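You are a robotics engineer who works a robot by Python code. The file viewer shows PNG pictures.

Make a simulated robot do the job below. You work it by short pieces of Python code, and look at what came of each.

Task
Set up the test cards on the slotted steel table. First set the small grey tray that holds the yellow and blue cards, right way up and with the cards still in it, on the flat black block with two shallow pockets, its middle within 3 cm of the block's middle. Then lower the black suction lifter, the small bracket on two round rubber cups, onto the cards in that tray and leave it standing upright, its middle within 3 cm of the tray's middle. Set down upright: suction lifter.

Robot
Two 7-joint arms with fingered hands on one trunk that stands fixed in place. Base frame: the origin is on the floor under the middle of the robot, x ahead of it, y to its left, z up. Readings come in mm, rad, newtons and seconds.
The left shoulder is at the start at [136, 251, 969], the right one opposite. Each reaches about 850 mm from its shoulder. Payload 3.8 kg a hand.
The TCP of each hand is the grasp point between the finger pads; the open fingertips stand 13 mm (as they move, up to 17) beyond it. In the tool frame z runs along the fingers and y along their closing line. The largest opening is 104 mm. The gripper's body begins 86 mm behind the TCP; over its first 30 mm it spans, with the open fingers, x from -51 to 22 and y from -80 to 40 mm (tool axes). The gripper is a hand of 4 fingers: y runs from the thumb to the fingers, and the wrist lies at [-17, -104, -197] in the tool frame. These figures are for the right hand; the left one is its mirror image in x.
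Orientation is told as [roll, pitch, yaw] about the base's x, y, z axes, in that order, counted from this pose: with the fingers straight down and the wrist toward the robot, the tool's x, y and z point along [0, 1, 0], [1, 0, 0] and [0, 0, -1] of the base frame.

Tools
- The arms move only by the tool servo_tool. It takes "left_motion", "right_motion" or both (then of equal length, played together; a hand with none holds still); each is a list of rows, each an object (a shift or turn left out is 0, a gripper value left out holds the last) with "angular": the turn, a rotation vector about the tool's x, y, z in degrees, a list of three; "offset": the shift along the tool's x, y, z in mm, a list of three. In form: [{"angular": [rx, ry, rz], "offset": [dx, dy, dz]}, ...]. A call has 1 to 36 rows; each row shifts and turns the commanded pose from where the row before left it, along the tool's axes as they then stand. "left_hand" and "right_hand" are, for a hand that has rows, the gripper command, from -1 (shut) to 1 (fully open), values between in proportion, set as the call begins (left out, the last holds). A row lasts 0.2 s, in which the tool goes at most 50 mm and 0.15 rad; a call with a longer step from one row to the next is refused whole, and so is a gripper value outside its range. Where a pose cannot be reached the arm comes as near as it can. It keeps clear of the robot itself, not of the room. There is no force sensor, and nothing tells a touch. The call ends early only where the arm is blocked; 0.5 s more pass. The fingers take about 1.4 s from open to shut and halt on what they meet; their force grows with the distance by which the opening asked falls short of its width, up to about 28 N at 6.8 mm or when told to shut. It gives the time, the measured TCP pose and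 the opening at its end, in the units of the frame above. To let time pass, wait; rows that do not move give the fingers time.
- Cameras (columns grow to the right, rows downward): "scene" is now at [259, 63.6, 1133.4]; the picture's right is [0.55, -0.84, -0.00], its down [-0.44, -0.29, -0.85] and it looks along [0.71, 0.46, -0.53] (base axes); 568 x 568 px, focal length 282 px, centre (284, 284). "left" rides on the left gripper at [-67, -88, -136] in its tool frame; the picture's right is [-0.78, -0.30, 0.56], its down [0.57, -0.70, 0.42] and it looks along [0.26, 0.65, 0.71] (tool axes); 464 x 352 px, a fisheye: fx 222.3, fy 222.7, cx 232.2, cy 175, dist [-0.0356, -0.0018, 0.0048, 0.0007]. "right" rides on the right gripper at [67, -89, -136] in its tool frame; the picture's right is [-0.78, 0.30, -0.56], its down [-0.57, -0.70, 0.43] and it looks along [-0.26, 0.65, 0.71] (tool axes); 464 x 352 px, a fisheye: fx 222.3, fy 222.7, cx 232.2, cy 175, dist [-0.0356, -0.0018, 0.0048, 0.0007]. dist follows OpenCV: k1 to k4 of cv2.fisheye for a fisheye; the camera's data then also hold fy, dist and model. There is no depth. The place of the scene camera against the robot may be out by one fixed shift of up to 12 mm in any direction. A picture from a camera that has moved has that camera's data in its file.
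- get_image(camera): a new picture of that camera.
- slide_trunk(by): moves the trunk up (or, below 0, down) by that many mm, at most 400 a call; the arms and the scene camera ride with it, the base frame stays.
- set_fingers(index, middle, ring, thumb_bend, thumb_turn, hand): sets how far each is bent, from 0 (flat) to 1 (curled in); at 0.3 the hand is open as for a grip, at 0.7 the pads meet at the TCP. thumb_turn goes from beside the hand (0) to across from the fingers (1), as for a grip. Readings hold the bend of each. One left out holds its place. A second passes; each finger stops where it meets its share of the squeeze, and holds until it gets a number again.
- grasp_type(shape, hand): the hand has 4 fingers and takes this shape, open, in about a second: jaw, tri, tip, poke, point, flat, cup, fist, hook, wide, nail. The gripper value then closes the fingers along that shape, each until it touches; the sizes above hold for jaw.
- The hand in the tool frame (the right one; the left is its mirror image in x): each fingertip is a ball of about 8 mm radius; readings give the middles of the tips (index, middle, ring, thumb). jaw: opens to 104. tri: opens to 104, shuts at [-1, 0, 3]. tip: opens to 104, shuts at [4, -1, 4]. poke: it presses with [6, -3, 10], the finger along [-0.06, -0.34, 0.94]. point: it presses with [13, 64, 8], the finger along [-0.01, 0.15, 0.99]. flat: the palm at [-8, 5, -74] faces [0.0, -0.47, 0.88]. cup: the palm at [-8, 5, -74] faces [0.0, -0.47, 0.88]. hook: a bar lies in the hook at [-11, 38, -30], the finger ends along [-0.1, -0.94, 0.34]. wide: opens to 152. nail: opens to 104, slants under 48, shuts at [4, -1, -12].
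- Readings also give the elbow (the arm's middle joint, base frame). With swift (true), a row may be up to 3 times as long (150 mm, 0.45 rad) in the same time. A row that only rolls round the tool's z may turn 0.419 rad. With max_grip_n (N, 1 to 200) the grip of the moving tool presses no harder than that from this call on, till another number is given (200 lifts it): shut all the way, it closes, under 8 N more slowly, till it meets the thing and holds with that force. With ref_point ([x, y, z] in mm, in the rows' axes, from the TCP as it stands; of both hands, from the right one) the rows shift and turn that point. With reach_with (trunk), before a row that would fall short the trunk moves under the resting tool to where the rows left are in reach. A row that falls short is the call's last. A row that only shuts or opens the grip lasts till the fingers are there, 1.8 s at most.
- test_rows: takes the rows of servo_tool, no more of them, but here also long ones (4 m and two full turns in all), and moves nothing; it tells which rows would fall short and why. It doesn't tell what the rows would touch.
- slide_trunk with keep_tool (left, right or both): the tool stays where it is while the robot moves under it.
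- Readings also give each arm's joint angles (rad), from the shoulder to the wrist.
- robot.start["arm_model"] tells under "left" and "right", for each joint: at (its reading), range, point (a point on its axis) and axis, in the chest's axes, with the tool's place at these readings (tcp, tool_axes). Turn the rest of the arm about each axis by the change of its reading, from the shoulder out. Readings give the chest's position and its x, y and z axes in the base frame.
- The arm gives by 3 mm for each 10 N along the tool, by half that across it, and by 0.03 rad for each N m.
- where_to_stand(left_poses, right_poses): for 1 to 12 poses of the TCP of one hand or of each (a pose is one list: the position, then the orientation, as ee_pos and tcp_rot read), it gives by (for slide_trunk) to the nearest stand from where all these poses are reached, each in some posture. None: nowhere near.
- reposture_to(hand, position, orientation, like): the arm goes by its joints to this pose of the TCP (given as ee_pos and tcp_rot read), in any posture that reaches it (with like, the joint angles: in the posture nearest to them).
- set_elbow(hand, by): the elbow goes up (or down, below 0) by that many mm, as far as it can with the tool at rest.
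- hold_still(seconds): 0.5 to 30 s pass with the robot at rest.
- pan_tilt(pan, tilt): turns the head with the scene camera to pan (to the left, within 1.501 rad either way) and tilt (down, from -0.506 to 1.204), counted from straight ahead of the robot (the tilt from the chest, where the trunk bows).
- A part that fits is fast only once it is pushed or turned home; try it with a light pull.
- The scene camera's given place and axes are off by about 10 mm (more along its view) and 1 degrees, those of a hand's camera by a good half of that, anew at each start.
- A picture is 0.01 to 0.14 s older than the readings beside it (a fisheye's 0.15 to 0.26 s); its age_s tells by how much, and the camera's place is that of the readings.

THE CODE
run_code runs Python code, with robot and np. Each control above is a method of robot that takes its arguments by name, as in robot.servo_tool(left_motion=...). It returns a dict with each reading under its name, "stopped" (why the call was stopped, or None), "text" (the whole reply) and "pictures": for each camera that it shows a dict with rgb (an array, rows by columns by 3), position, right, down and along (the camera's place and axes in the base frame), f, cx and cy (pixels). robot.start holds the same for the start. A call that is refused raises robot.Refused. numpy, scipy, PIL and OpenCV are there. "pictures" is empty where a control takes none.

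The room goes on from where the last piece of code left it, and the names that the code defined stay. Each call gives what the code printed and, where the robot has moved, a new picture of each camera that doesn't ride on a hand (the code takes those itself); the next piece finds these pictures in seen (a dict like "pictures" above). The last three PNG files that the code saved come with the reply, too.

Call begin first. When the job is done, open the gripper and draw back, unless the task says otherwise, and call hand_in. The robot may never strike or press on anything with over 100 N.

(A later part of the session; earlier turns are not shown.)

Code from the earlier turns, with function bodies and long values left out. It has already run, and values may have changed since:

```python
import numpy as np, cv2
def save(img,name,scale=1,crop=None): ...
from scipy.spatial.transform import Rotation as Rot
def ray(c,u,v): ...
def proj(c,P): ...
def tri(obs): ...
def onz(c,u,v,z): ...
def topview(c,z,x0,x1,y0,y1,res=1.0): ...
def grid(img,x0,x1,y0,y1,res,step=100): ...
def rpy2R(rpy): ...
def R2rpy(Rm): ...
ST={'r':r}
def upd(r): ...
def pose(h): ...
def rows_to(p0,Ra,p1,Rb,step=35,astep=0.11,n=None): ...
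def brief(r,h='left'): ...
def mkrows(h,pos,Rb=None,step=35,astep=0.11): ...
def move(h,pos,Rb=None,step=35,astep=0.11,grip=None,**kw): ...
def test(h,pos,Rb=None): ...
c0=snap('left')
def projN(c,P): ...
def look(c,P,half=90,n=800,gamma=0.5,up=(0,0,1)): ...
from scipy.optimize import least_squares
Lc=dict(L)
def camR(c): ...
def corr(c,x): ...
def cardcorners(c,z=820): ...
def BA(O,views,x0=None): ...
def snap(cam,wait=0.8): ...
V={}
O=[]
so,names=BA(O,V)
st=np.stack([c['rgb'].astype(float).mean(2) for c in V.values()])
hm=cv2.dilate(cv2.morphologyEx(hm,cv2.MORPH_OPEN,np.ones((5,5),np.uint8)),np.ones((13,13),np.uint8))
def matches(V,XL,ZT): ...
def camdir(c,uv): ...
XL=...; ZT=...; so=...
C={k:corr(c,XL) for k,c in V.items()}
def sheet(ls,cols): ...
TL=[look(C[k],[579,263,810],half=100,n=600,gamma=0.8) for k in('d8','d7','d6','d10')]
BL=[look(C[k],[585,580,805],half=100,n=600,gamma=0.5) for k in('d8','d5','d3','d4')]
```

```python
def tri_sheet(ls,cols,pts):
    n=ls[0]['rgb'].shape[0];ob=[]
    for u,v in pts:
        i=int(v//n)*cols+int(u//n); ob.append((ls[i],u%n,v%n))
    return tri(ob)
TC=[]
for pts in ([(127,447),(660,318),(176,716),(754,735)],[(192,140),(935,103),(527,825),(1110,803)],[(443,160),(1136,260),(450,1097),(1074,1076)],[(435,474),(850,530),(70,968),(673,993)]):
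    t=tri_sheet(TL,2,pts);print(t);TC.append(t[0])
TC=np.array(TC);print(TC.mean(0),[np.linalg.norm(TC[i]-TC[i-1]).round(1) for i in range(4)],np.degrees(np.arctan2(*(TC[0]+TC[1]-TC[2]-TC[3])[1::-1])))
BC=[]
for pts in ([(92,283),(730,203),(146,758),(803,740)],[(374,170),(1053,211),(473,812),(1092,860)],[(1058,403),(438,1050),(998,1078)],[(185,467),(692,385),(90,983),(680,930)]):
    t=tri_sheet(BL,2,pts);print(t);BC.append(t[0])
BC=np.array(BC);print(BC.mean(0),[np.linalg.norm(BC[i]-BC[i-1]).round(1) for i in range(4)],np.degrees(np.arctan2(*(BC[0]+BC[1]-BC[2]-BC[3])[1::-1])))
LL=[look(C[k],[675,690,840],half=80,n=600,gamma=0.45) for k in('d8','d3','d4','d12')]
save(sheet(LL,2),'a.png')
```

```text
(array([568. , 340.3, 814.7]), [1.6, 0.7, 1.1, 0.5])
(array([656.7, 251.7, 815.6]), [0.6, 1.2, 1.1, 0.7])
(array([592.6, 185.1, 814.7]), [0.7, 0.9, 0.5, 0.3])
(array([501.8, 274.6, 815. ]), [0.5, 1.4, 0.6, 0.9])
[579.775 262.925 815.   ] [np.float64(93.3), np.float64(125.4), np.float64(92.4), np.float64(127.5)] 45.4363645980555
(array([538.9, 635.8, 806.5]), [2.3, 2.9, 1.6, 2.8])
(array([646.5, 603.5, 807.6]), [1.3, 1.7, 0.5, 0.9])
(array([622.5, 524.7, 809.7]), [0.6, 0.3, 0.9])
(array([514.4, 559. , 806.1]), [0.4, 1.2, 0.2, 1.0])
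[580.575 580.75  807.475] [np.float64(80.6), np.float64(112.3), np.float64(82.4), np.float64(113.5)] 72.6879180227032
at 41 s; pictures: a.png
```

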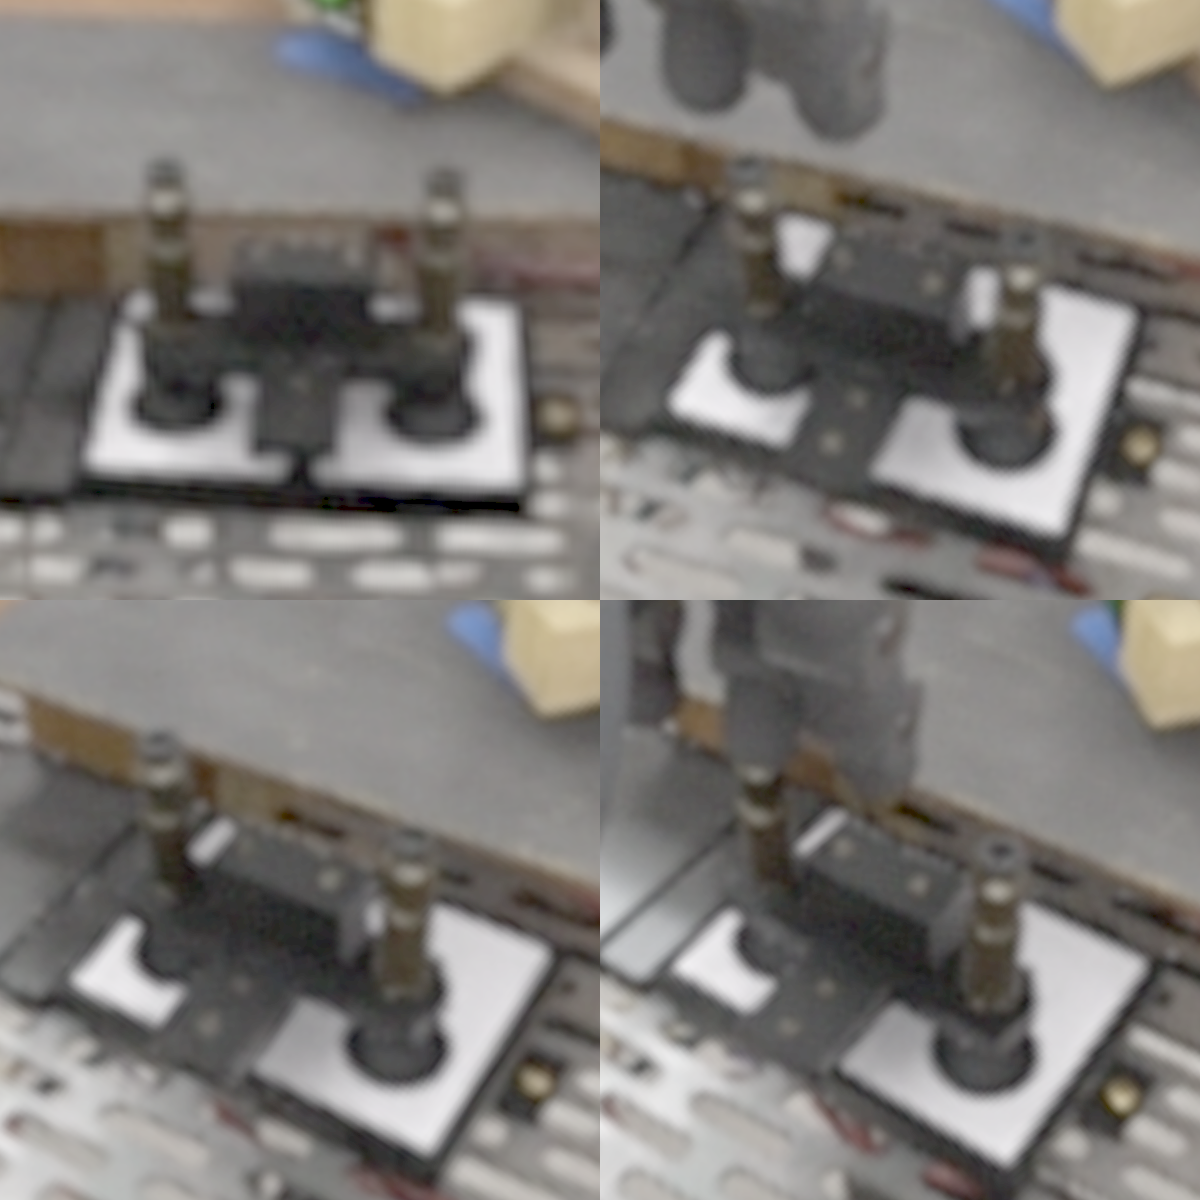

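```python
for n,pts in dict(stemL=[(165,172),(748,168),(157,745)],stemR=[(443,182),(1023,250),(413,843),(1002,855)],
  screwL=[(842,258),(243,848),(843,848)],screwR=[(931,282),(330,877),(918,884)],
  tab1=[(303,383),(856,398),(241,985),(826,989)],tab2=[(831,441),(209,1022),(789,1027)],
  cupR=[(432,412),(1006,432),(397,1050),(985,1055)],cardFR=[(522,480),(1062,535),(432,1152),(1012,1165)],cardFL=[(87,468),(670,402),(72,982),(672,970)],
  cardBR=[(520,305),(1138,315),(550,953),(1147,962)],
  blkFR=[(372,283),(952,315),(345,913),(937,925)],blkBR=[(375,243),(975,258),(374,865),(967,877)],blkFL=[(235,280),(812,277),(208,866),(806,856)],blkBL=[(238,240),(836,226),(238,823),(845,812)]).items():
    print(n,tri_sheet(LL,2,pts))
move('left',[560,480,980],[0,0,0.8])
r=upd(robot.grasp_type(shape='wide',hand='left')); print(r['left_width'],r['left_fingertips'],r['left_bend'])
Z=[{'offset':[0,0,0]}]
for g in (0.6,0.5,0.4,0.3,0.2,0.1,0.0):
    r=upd(robot.servo_tool(left_motion=Z*2,left_hand=g)); print(g,r['left_width'],r['left_fingertips'],r['left_bend'])
```

```text
stemL (array([643.5, 706.8, 886.6]), [1.5, 1.2, 0.3])
stemR (array([690.7, 656.3, 885.8]), [0.8, 1.0, 0.8, 0.8])
screwL (array([661.4, 696.1, 857.1]), [0.2, 0.1, 0.3])
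screwR (array([677.2, 675.9, 860.7]), [0.5, 1.3, 0.8])
tab1 (array([651.1, 664.9, 840. ]), [1.4, 1.1, 1.0, 0.7])
tab2 (array([640.5, 657.3, 838.6]), [0.7, 1.2, 1.1])
cupR (array([690.3, 654.6, 813.7]), [0.3, 0.9, 0.8, 0.4])
cardFR (array([688. , 621.6, 812.8]), [0.8, 0.7, 0.4, 0.2])
cardFL (array([612.3, 706.2, 809.3]), [1.5, 1.7, 0.8, 1.2])
cardBR (array([742.1, 670.9, 817.3]), [1.9, 0.7, 0.3, 1.2])
blkFR (array([679.5, 668.2, 854.4]), [0.3, 0.8, 0.7, 0.9])
blkBR (array([691. , 679.3, 857.3]), [1.2, 1.5, 0.7, 1.3])
blkFL (array([651.2, 690.8, 859.2]), [2.1, 1.0, 0.6, 1.5])
blkBL (array([663.2, 703.2, 860.2]), [2.3, 1.1, 1.2, 1.7])
t 42.5 stopped None pos [559.7, 480.5, 981.0] rot [0.01, 0.002, 0.799] w 104.0 elbow [199.1, 533.3, 1227.6] q [-0.602, 2.026, 0.686, 1.798, 1.213, -1.269, 1.463]
150.5 [[-15.1, 82.2, -14.7], [11.0, 82.9, -12.4], [36.6, 80.1, -13.4], [0.1, -83.1, -13.2]] [0.14, 0.17, 0.16, 0.0, 0.96]
0.6 120.8 [[-13.1, 68.2, -1.4], [11.3, 68.9, -1.1], [36.4, 67.4, -4.9], [0.1, -68.7, -4.3]] [0.25, 0.25, 0.24, 0.0, 0.97]
0.5 112.2 [[-13.3, 63.4, 0.1], [11.3, 64.6, 1.1], [34.9, 65.3, -1.4], [-0.3, -64.9, -0.7]] [0.28, 0.28, 0.27, 0.21, 0.97]
0.4 104.6 [[-12.2, 58.2, 3.3], [10.8, 61.7, 2.9], [35.1, 60.4, -0.7], [-0.2, -60.2, 0.8]] [0.3, 0.29, 0.29, 0.35, 0.98]
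0.3 98.0 [[-11.9, 54.7, 3.9], [10.7, 56.9, 4.0], [35.6, 56.8, 0.0], [0.9, -58.3, 2.1]] [0.33, 0.32, 0.32, 0.33, 0.98]
0.2 91.5 [[-10.0, 47.9, 5.9], [10.6, 52.8, 4.1], [33.8, 53.3, 0.6], [0.1, -52.9, 3.7]] [0.36, 0.35, 0.35, 0.36, 0.98]
0.1 83.1 [[-10.6, 48.8, 4.4], [10.3, 49.9, 3.4], [33.6, 50.9, -0.1], [0.4, -50.7, 3.5]] [0.38, 0.38, 0.38, 0.38, 0.98]
0.0 75.6 [[-10.9, 44.6, 4.3], [11.3, 46.1, 4.5], [33.6, 45.9, -0.1], [-0.3, -46.0, 2.9]] [0.41, 0.41, 0.41, 0.41, 0.99]
at 52 s; pictures: scene
```

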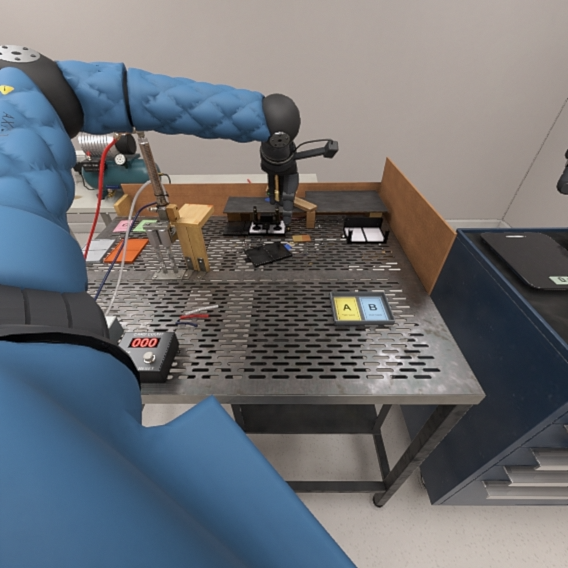

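```python
r=upd(robot.servo_tool(left_motion=Z*3,left_hand=0.5)); print(r['left_width'],r['left_fingertips'])
yT=np.radians(45.4)
def xax(y): return np.array([-np.sin(y),np.cos(y),0])
def yax(y): return np.array([np.cos(y),np.sin(y),0])
G=np.array([579.8,262.9,0])-3*xax(yT)
move('left',G+[0,0,920],[0,0,yT])
move('left',G+[0,0,845],[0,0,yT],step=20)
upd(robot.pan_tilt(pan=0.45,tilt=0.7))
e1=corr(snap('left'),XL); brief(ST['r'])
def draw(l,polys,col=(255,0,0),pts=()):
    im=np.ascontiguousarray(l['rgb']).copy()
    for P in polys:
        q=np.array([proj(l,x) for x in P]); cv2.polylines(im,[np.round(q).astype(np.int32)],True,col,1,cv2.LINE_AA)
    for x in pts:
        q=proj(l,x); cv2.circle(im,(int(round(q[0])),int(round(q[1]))),3,(0,255,0),-1)
    d=dict(l); d['rgb']=im; return d
def tips(h='left'):
    p_,R_=pose(h); return np.array([p_+R_@np.array(t) for t in ST['r'][h+'_fingertips']])
print(tips().round(1))
save(draw(look(e1,[580,263,820],half=120,n=900,gamma=0.7),[TC],pts=tips())['rgb'],'a.png')
sc_=snap('scene',0); save(look(sc_,[595,275,835],half=130,n=800,gamma=0.7)['rgb'],'b.png')
```

```text
114.0 [[-13.8, 64.2, 0.0], [11.3, 65.1, 0.9], [35.3, 64.2, -1.8], [0.5, -65.4, -2.2]]
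t 55.4 stopped None pos [583.5, 260.5, 922.6] rot [-0.007, 0.006, 0.792] w 114.0 elbow [328.6, 413.5, 1250.6] q [-0.904, 2.553, 0.848, 1.841, 1.267, -1.311, 2.046]
t 57.3 stopped None pos [581.7, 260.2, 844.7] rot [0.002, 0.001, 0.791] w 114.0 elbow [348.2, 408.0, 1197.8] q [-1.101, 2.555, 0.873, 1.815, 1.096, -1.304, 2.143]
t 59.3 stopped None pos [582.8, 261.1, 845.4] rot [0.002, 0.001, 0.791] w 114.0 elbow [348.2, 408.0, 1197.8] q [-1.1, 2.555, 0.873, 1.815, 1.096, -1.304, 2.143]
[[637.8 297.  845.3]
 [620.5 315.3 844.5]
 [602.8 331.6 847.2]
 [536.5 214.9 847.7]]
at 59 s; pictures: scene, a.png, b.png
```

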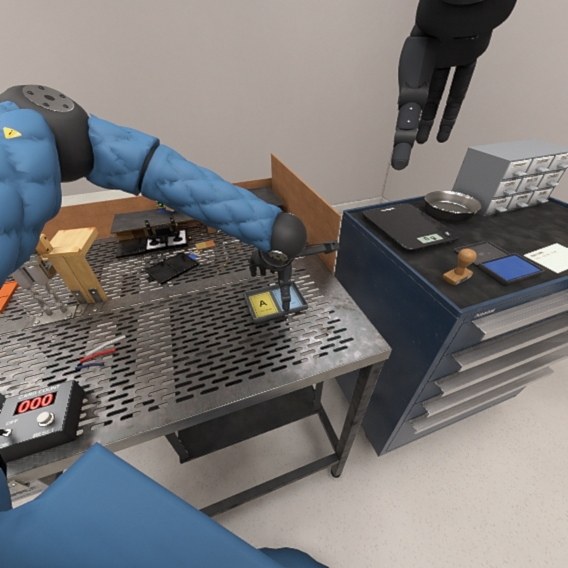

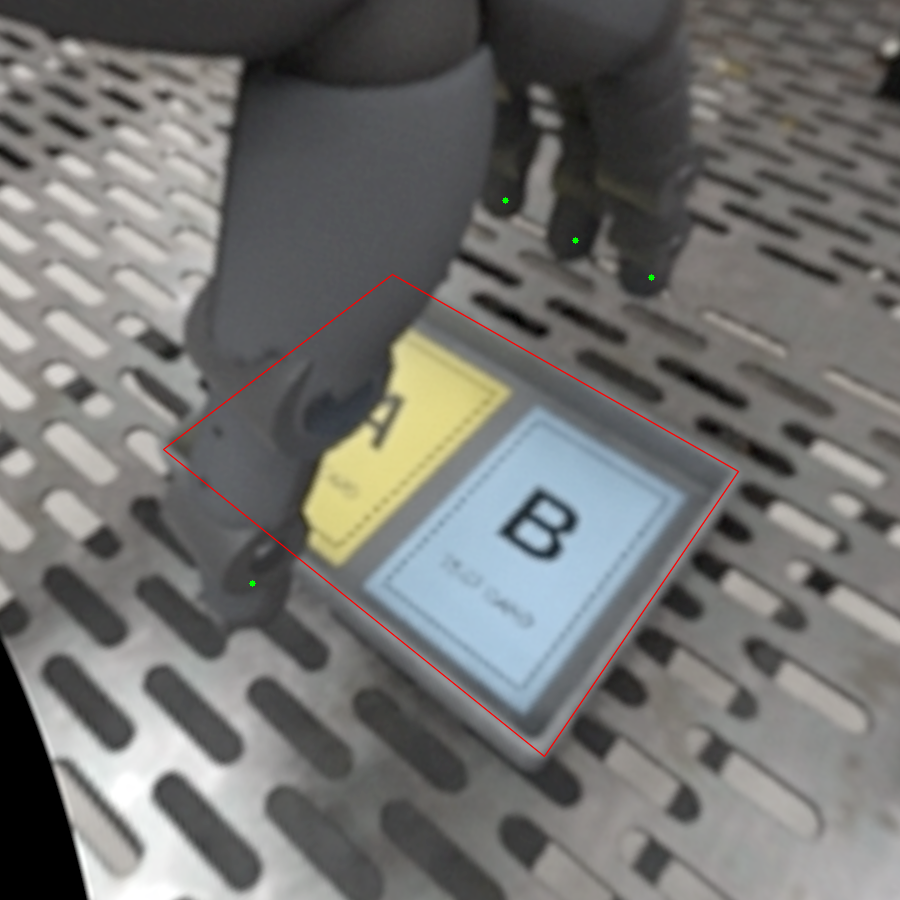

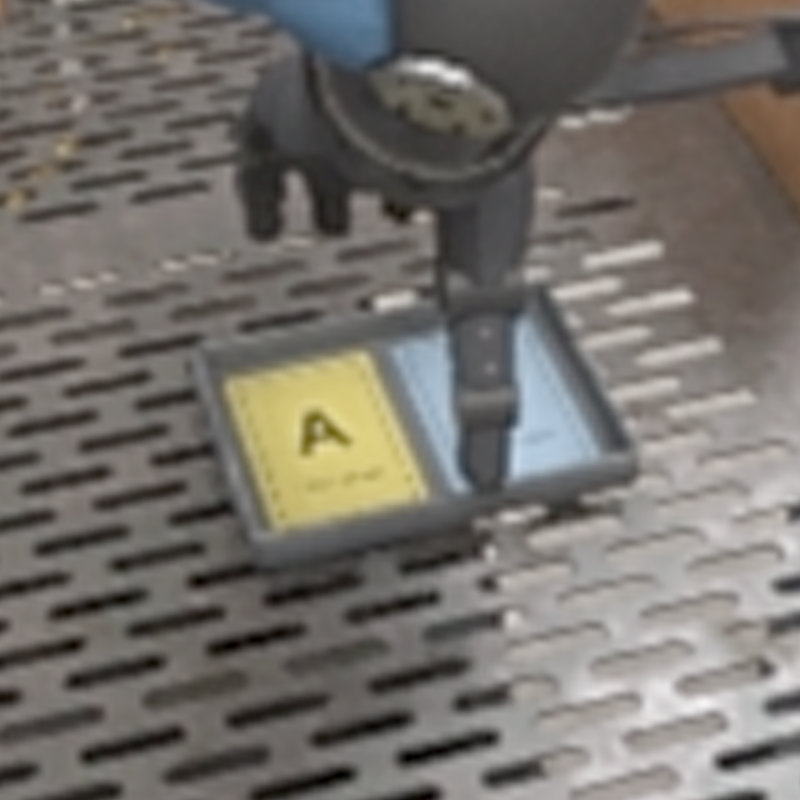

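```python
le=look(e1,[580,263,820],half=120,n=900)
print(tri([(le,541,764),(TL[0],443,160),(TL[1],536,260),(TL[2],450,497),(TL[3],474,476)]))
print(tri([(le,738,470),(TL[0],192,140),(TL[1],335,103),(TL[2],527,225),(TL[3],510,203)]))
r=upd(robot.set_elbow(hand='left',by=-40)); brief(r)
G=np.array([579.3,262.4,0])-3*xax(yT)
move('left',G+[0,0,825],[0,0,yT],step=10)
upd(robot.hold_still(seconds=0.5)); brief(ST['r'])
move('left',G+[0,0,816],[0,0,yT],step=4)
e2=corr(snap('left'),XL); brief(ST['r']); print(tips().round(1))
save(draw(look(e2,[580,263,815],half=120,n=900,gamma=0.7),[TC],pts=tips())['rgb'],'a.png')
sc_=snap('scene',0); save(look(sc_,[595,275,825],half=130,n=800,gamma=0.7)['rgb'],'b.png')
```

```text
(array([592.6, 184.7, 814. ]), [1.3, 0.7, 1.0, 0.4, 0.6])
(array([656.5, 251.7, 815.9]), [0.2, 0.5, 1.2, 1.2, 0.6])
t 60.3 stopped None pos [582.6, 261.2, 845.9] rot [0.0, 0.001, 0.791] w 114.0 elbow [343.6, 421.7, 1179.5] q [-1.154, 2.512, 0.967, 1.82, 1.059, -1.37, 2.107]
t 61.7 stopped None pos [580.0, 260.9, 824.2] rot [0.002, 0.001, 0.791] w 114.0 elbow [350.2, 415.1, 1177.9] q [-1.134, 2.543, 0.892, 1.826, 1.058, -1.318, 2.161]
t 62.2 stopped None pos [580.1, 259.5, 824.0] rot [0.002, 0.001, 0.791] w 114.0 elbow [349.2, 413.5, 1173.0] q [-1.134, 2.543, 0.89, 1.827, 1.054, -1.319, 2.164]
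t 63.2 stopped None pos [581.5, 260.6, 814.9] rot [-0.002, -0.008, 0.8] w 114.0 elbow [355.7, 411.2, 1169.2] q [-1.155, 2.555, 0.885, 1.812, 1.038, -1.312, 2.185]
t 64.0 stopped None pos [581.4, 260.5, 814.9] rot [-0.002, -0.008, 0.8] w 114.0 elbow [355.7, 411.2, 1169.2] q [-1.155, 2.555, 0.885, 1.812, 1.04, -1.312, 2.185]
[[636.  296.9 815.4]
 [618.7 315.1 814.5]
 [600.8 331.1 817.1]
 [535.5 213.9 816.6]]
at 64 s; pictures: scene, a.png, b.png
```

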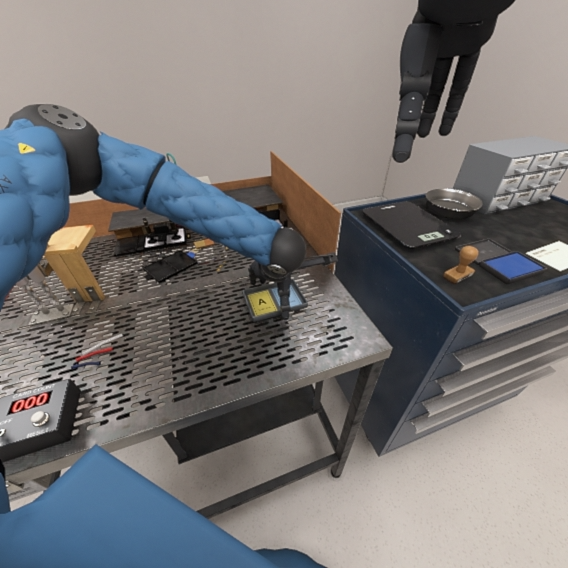

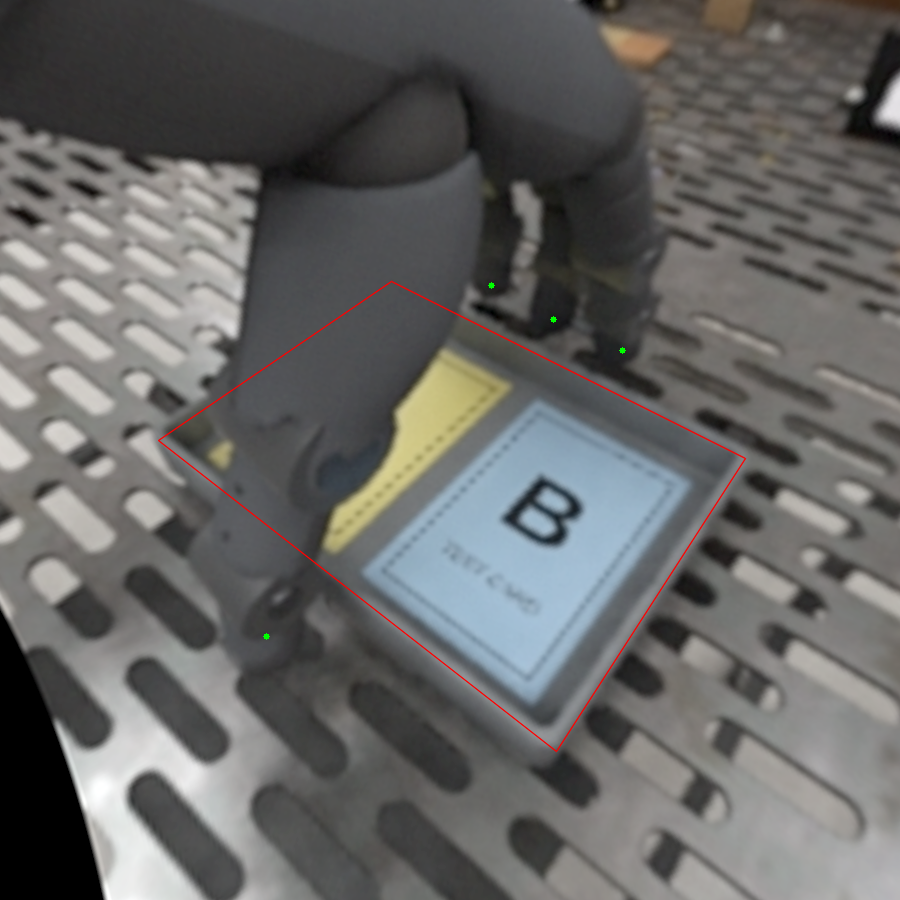

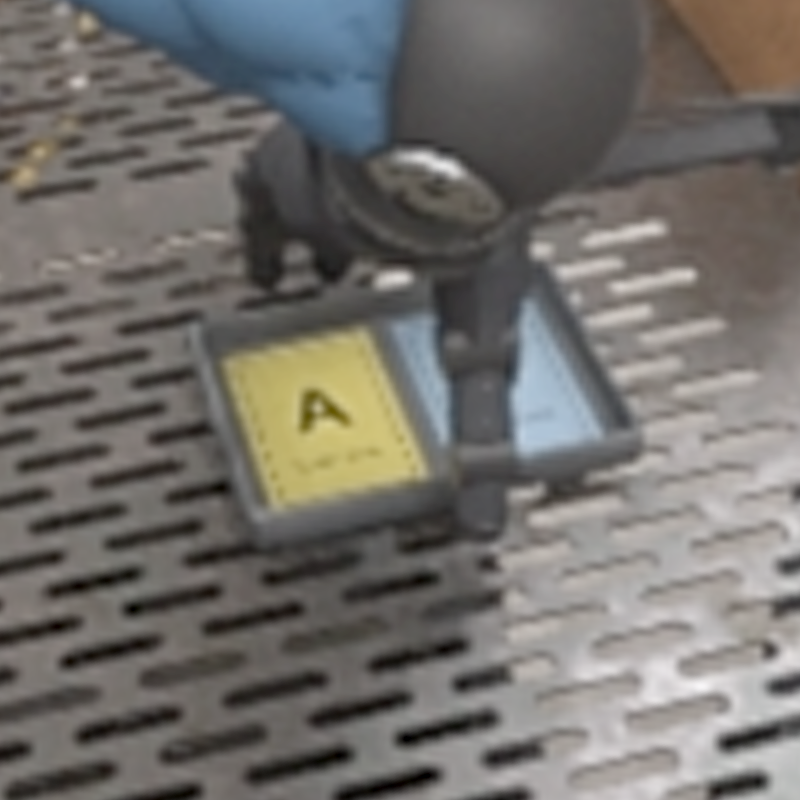

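```python
r=upd(robot.servo_tool(left_motion=Z*2,left_hand=0.35,max_grip_n=10)); brief(r); print(r['left_fingertips'])
r=upd(robot.servo_tool(left_motion=Z*5,left_hand=-1,max_grip_n=10)); brief(r); print(r['left_fingertips'])
e3=corr(snap('left'),XL); brief(ST['r']); print(tips().round(1), ST['r']['left_fingertips'])
save(draw(look(e3,[580,263,815],half=120,n=900,gamma=0.7),[TC],pts=tips())['rgb'],'a.png')
sc_=snap('scene',0); save(look(sc_,[595,275,825],half=130,n=800,gamma=0.7)['rgb'],'b.png')
```

```text
t 65.1 stopped None pos [581.3, 260.4, 815.3] rot [-0.002, -0.008, 0.8] w 92.7 elbow [355.7, 411.2, 1169.2] q [-1.155, 2.555, 0.885, 1.812, 1.04, -1.312, 2.185]
[[-11.6, 57.3, 2.5], [10.9, 56.0, 4.4], [34.7, 59.4, -0.1], [0.5, -54.1, 3.0]]
t 66.9 stopped None pos [581.2, 260.6, 814.8] rot [-0.001, -0.008, 0.8] w 88.8 elbow [355.7, 411.2, 1169.2] q [-1.155, 2.555, 0.885, 1.812, 1.04, -1.312, 2.183]
[[-11.4, 44.7, 4.3], [10.8, 44.1, 4.0], [33.6, 47.7, 0.2], [0.9, -63.4, 0.5]]
t 67.7 stopped None pos [581.3, 260.6, 815.0] rot [-0.001, -0.008, 0.8] w 88.8 elbow [355.7, 411.2, 1169.2] q [-1.155, 2.555, 0.885, 1.81, 1.04, -1.312, 2.183]
[[620.6 284.7 811.1]
 [604.9 300.7 811.7]
 [589.8 317.4 814.7]
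 [536.5 215.8 814. ]] [[-11.4, 44.7, 4.3], [11.0, 45.2, 3.7], [33.5, 46.7, 0.6], [0.9, -63.4, 0.5]]
at 68 s; pictures: scene, a.png, b.png
```

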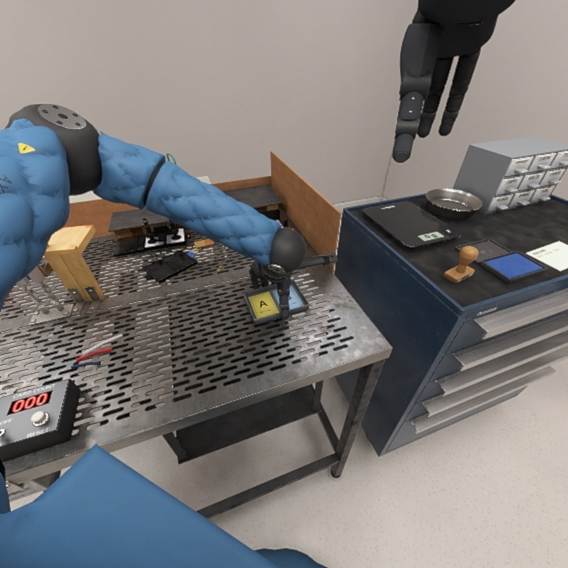

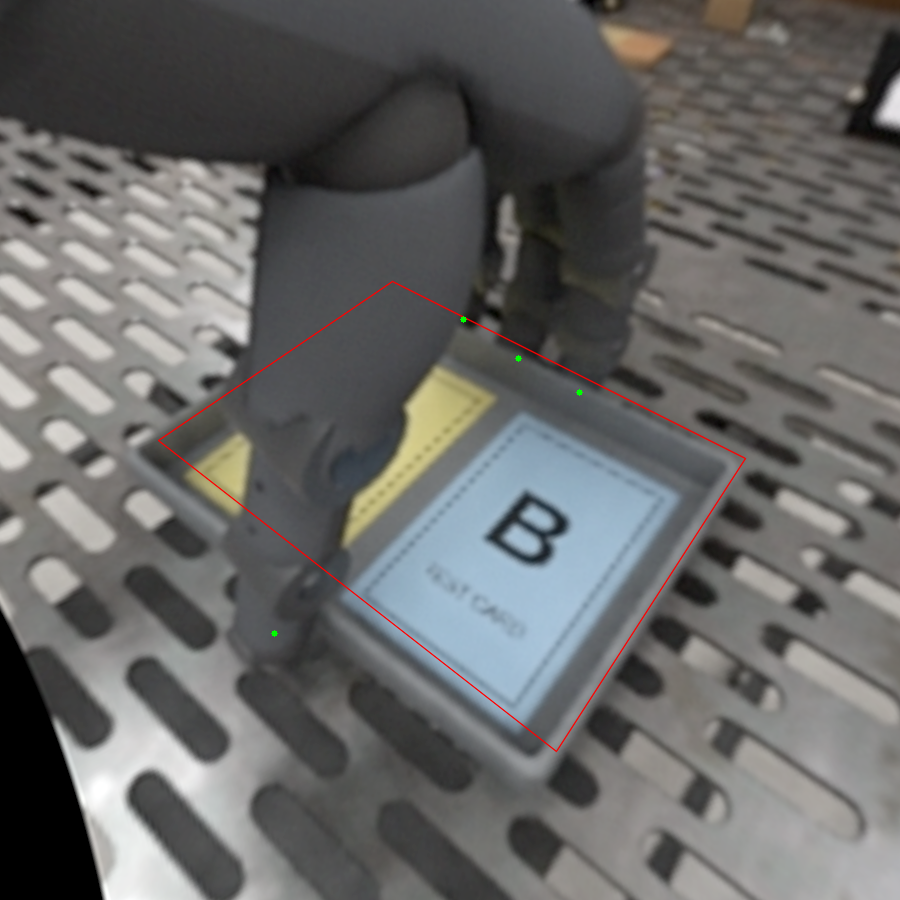

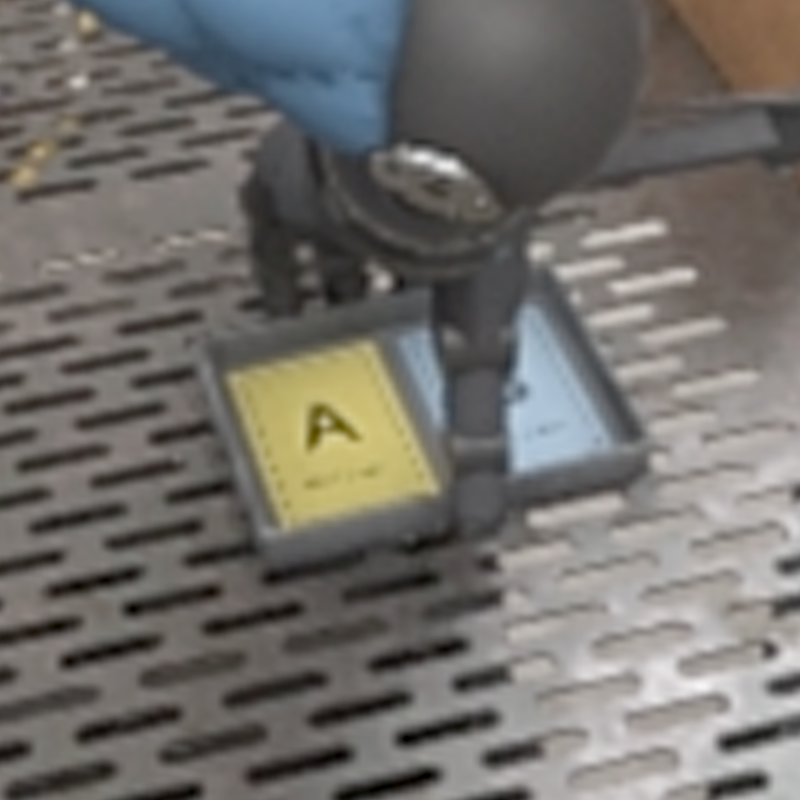

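```python
p_,R_=pose('left')
move('left',p_+[0,0,15],[0,0,0.8],step=4)
e4=corr(snap('left'),XL); brief(ST['r']); print(ST['r']['left_fingertips'])
save(np.hstack([e3['rgb'],e4['rgb']]),'a.png',1.7)
sc_=snap('scene',0); save(look(sc_,[595,275,825],half=130,n=800,gamma=0.7)['rgb'],'b.png')
```

```text
t 69.0 stopped None pos [581.9, 261.5, 830.7] rot [0.001, 0.003, 0.799] w 88.7 elbow [348.7, 413.2, 1180.4] q [-1.121, 2.545, 0.895, 1.82, 1.079, -1.325, 2.152]
t 69.8 stopped None pos [581.8, 261.7, 830.4] rot [0.001, 0.003, 0.799] w 89.0 elbow [348.7, 413.2, 1180.4] q [-1.121, 2.545, 0.895, 1.82, 1.079, -1.323, 2.152]
[[-11.0, 43.9, 4.0], [11.3, 44.6, 4.1], [33.3, 44.0, 0.0], [0.7, -62.6, 0.2]]
at 70 s; pictures: scene, a.png, b.png
```

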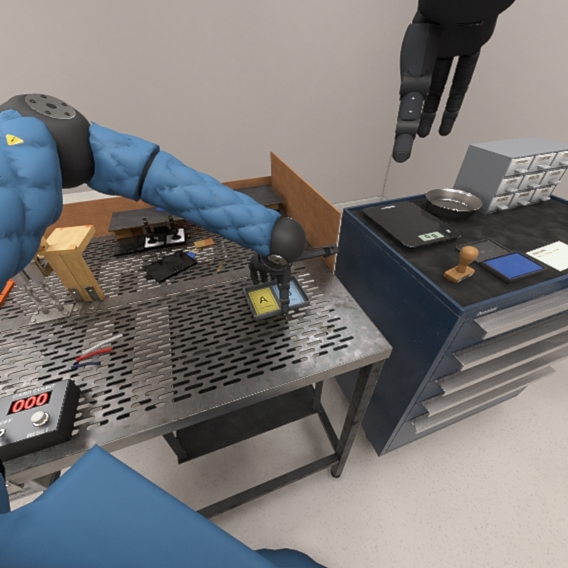

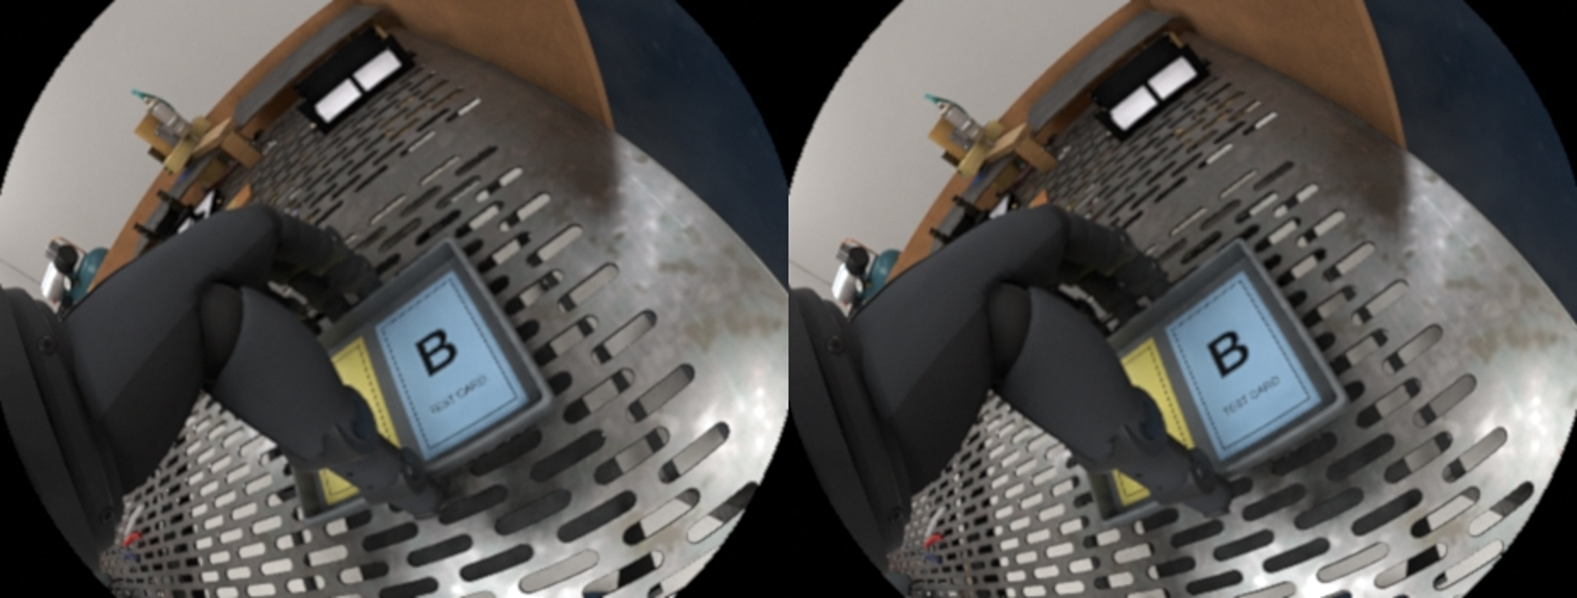

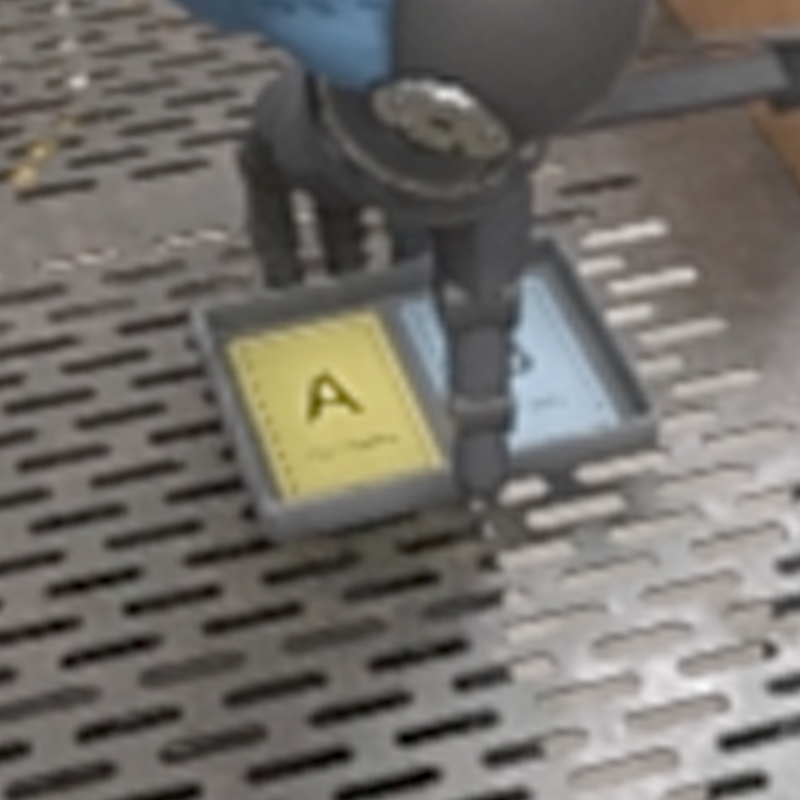

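```python
p_,R_=pose('left')
Q=[onz(e4,u,v,830.4) for u,v in ((265.6,141.4),(328,236.6),(183.8,307.8))]
Qt=np.array([R_.T@(q-p_) for q in Q]); print(Qt.round(1)); ct=(Qt[0]+Qt[2])/2; print(ct, np.degrees(np.arctan2(*(Q[1]-Q[2])[1::-1]))+90)
yB=np.radians(72.7)
move('left',p_+[0,0,20],[0,0,0.8],step=8)
RB=rpy2R([0,0,yB]); ct[2]=0
T=np.array([580.6,580.8,0])-RB@ct; print(T)
test('left',T+[0,0,850],RB)
```

```text
[[-59.9  37.1  -0.2]
 [-62.3 -57.3   0.1]
 [ 63.9 -57.5   0.2]]
[  1.97773188 -10.22704796   0.03265898] 45.89918728447603
t 70.8 stopped None pos [581.8, 259.3, 851.1] rot [0.001, 0.003, 0.799] w 88.8 elbow [347.7, 413.3, 1192.6] q [-1.079, 2.534, 0.906, 1.834, 1.115, -1.342, 2.126]
[585.52952797 589.97625672   0.        ]
every row is in reach
left fingertips at the last pose, as now bent (base frame): [[609.0, 630.0, 846.0], [588.0, 636.0, 845.0], [567.0, 643.0, 850.0], [567.0, 531.0, 849.0]]
at 71 s; pictures: scene
```

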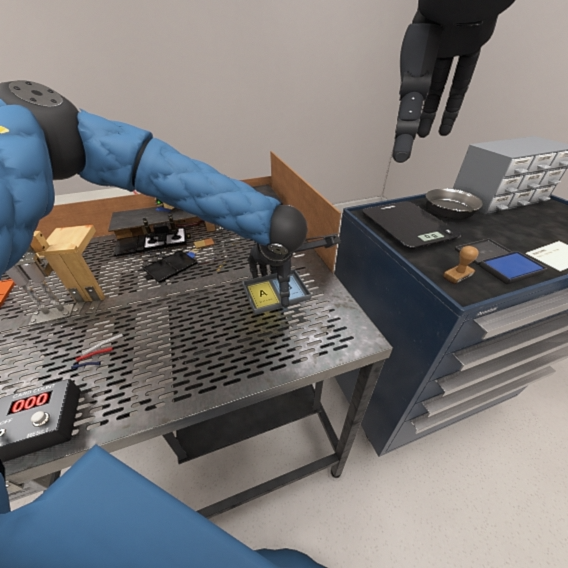

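```python
print('tab end',onz(LL[0],255,450,838),onz(LL[0],330,452,838))
upd(robot.pan_tilt(pan=0.85,tilt=0.65))
T2=T-4*yax(yB)
move('left',[575,480,856],[0,0,1.1],step=18,astep=0.06)
move('left',T2+[0,0,856],RB,step=15,astep=0.05)
e5=corr(snap('left'),XL); brief(ST['r']); print(ST['r']['left_fingertips'],ST['r']['left_bend'])
save(e5['rgb'],'a.png',2.2)
sc_=snap('scene',0); save(look(sc_,[610,620,840],half=150,n=800,gamma=0.6)['rgb'],'b.png')
```

```text
tab end [626.2 653.7 838. ] [638.8 640.9 838. ]
t 75.1 stopped None pos [575.9, 480.6, 855.9] rot [-0.007, -0.002, 1.094] w 89.7 elbow [265.9, 502.5, 1196.0] q [-0.869, 2.194, 0.613, 1.703, 1.136, -1.19, 1.95]
t 77.2 stopped None pos [582.2, 587.7, 854.6] rot [0.004, -0.003, 1.274] w 73.2 elbow [262.8, 506.6, 1185.7] q [-0.96, 2.173, 0.599, 1.363, 1.248, -1.108, 1.787]
t 78.0 stopped None pos [582.9, 586.6, 854.5] rot [0.004, -0.002, 1.272] w 49.9 elbow [262.8, 506.6, 1185.7] q [-0.958, 2.173, 0.599, 1.365, 1.25, -1.11, 1.787]
[[-9.0, 25.0, 4.3], [11.3, 23.3, 4.1], [32.2, 32.1, -0.1], [-0.5, -43.7, 2.7]] [0.57, 0.58, 0.52, 0.44, 0.99]
at 78 s; pictures: scene, a.png, b.png
```

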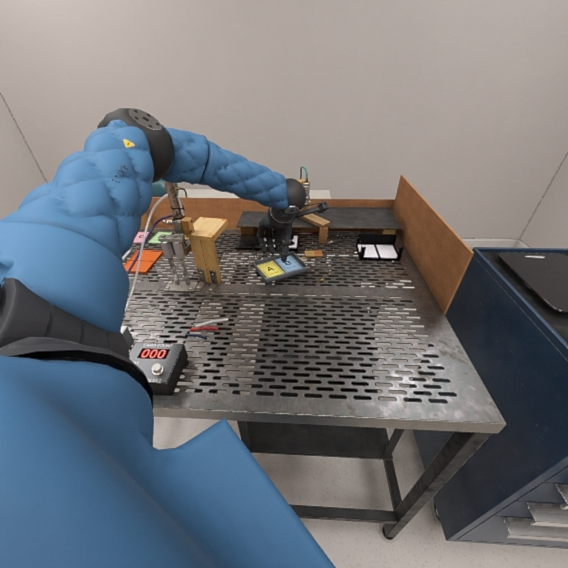

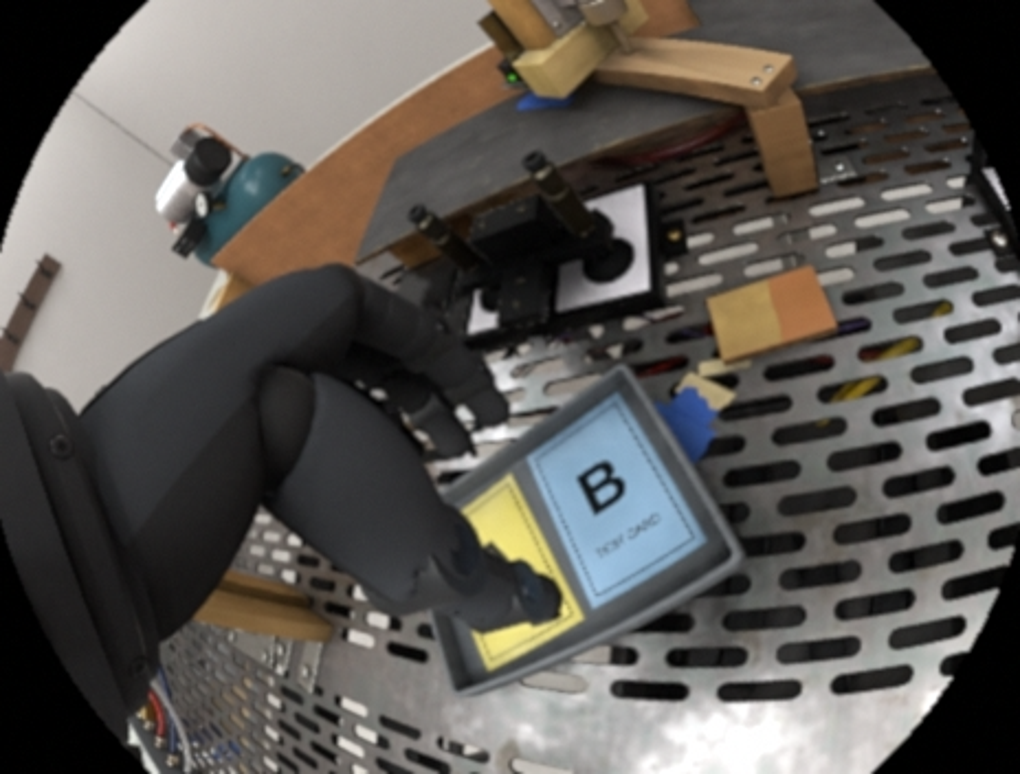

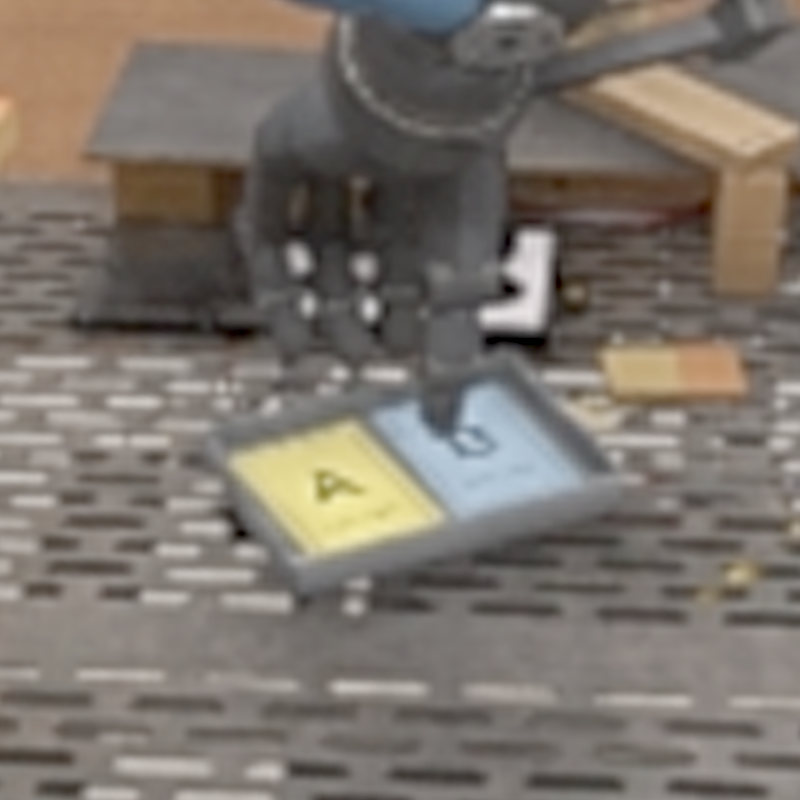

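```python
p_,R_=pose('left')
move('left',p_+[0,0,50],RB,step=20)
r=upd(robot.grasp_type(shape='jaw',hand='left')); print(r['left_width'])
move('left',[575,600,915],RB,step=20)
f1=corr(snap('left'),XL)
move('left',[560,570,915],[0,0,0.8],step=20)
f2=corr(snap('left'),XL)
move('left',[570,610,925],[0,0,0.3],step=20)
f3=corr(snap('left'),XL)
FL=[look(c,[580,578,815],half=100,n=600,gamma=0.7) for c in (e5,f1,f2,f3)]
save(sheet([draw(l,[BC]) for l in FL],2),'a.png')
```

```text
t 80.4 stopped None pos [583.4, 587.0, 906.0] rot [-0.001, -0.001, 1.273] w 0.0 elbow [250.7, 509.7, 1199.0] q [-0.838, 2.152, 0.604, 1.391, 1.285, -1.194, 1.712]
95.3
t 82.8 stopped None pos [573.5, 599.8, 917.0] rot [-0.002, 0.003, 1.264] w 101.5 elbow [234.2, 519.1, 1203.5] q [-0.787, 2.107, 0.59, 1.407, 1.272, -1.203, 1.662]
t 84.9 stopped None pos [559.4, 570.1, 914.2] rot [0.004, -0.003, 0.8] w 101.5 elbow [184.0, 546.0, 1189.7] q [-0.642, 1.927, 0.55, 1.628, 1.15, -1.033, 1.321]
t 87.2 stopped None pos [571.5, 608.7, 925.0] rot [-0.002, -0.006, 0.298] w 101.5 elbow [166.7, 555.8, 1173.5] q [-0.656, 1.841, 0.6, 1.391, 1.56, -0.766, 0.393]
at 88 s; pictures: scene, a.png
```

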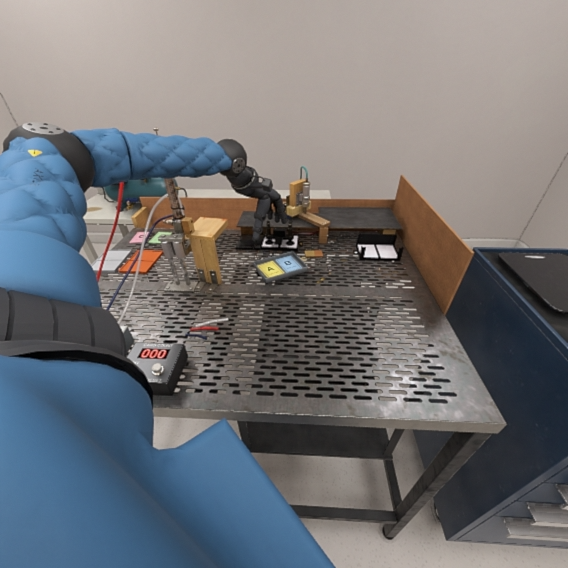

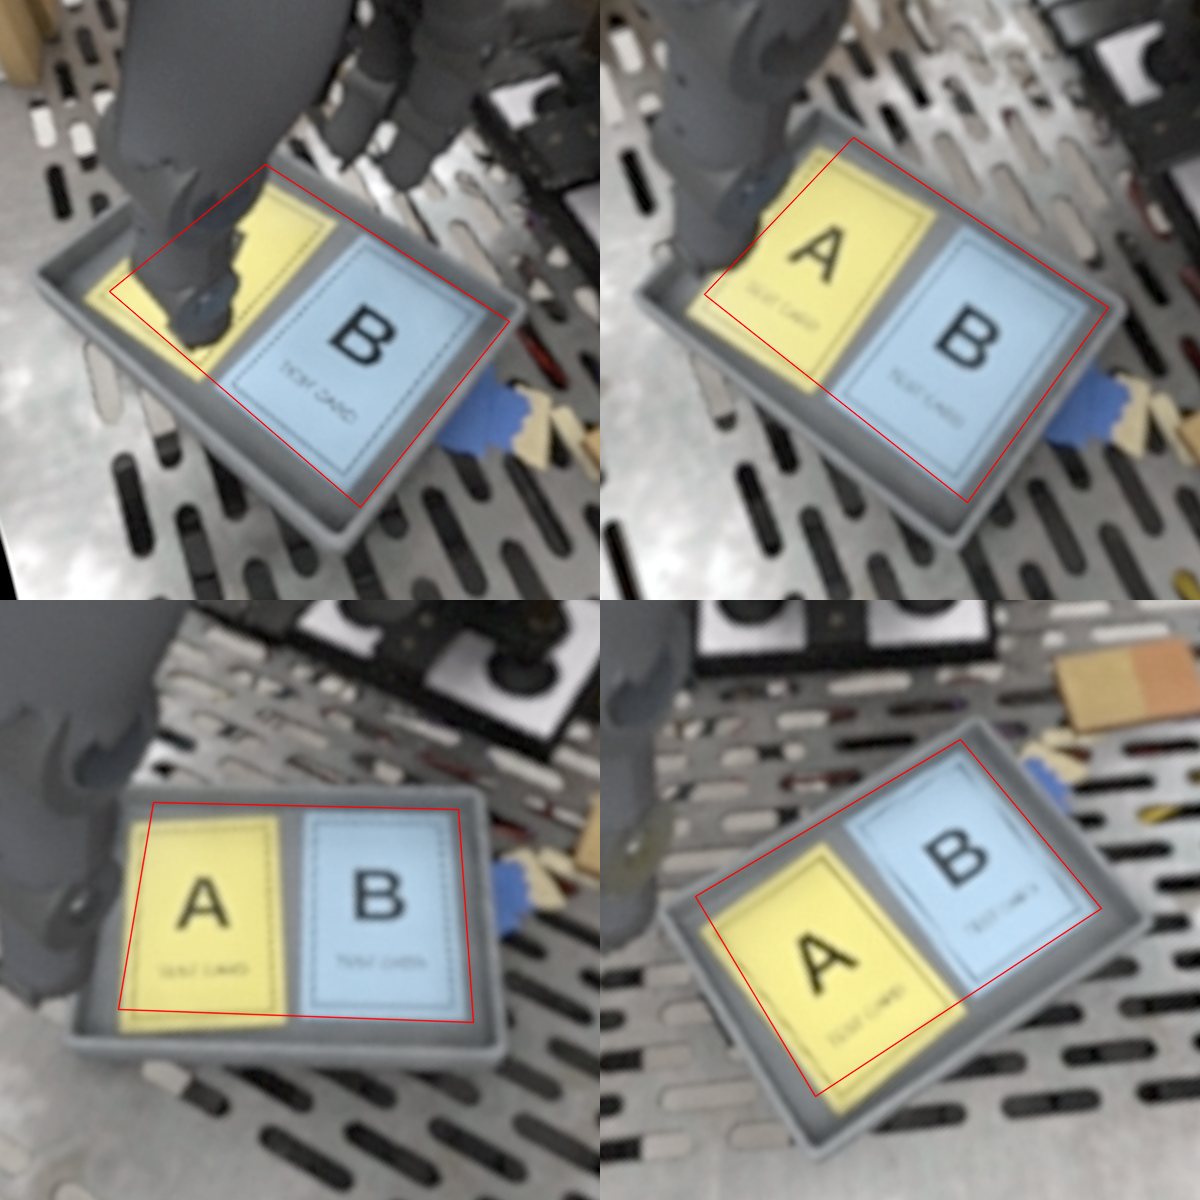

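```python
TN=[]
for pts in ([(820,107),(126,790),(660,910)],[(525,305),(1127,305),(483,790),(978,718)],[(335,548),(950,547),(502,1054),(1145,918)],[(38,272),(636,291),(68,1045),(817,1153)]):
    t=tri_sheet(FL,2,pts);print(t);TN.append(t[0])
TN=np.array(TN);print(TN.mean(0),[np.linalg.norm(TN[i]-TN[i-1]).round(1) for i in range(4)],np.degrees(np.arctan2(*(TN[0]+TN[1]-TN[2]-TN[3])[1::-1])))
LL2=[look(c,[668,682,845],half=75,n=600,gamma=0.45) for c in (e5,f1,f2,f3)]
save(sheet(LL2,2),'a.png')
```

```text
(array([528.2, 635.4, 818.8]), [1.5, 3.0, 1.6])
(array([648.4, 597.8, 826.3]), [1.2, 0.9, 1.5, 1.3])
(array([621.4, 509.8, 824.9]), [1.2, 0.4, 1.2, 1.7])
(array([501.9, 545.5, 826.3]), [1.5, 1.3, 2.2, 0.8])
[574.975 572.125 824.075] [np.float64(94.0), np.float64(126.2), np.float64(92.1), np.float64(124.7)] 73.32144122885471
at 88 s; pictures: a.png
```

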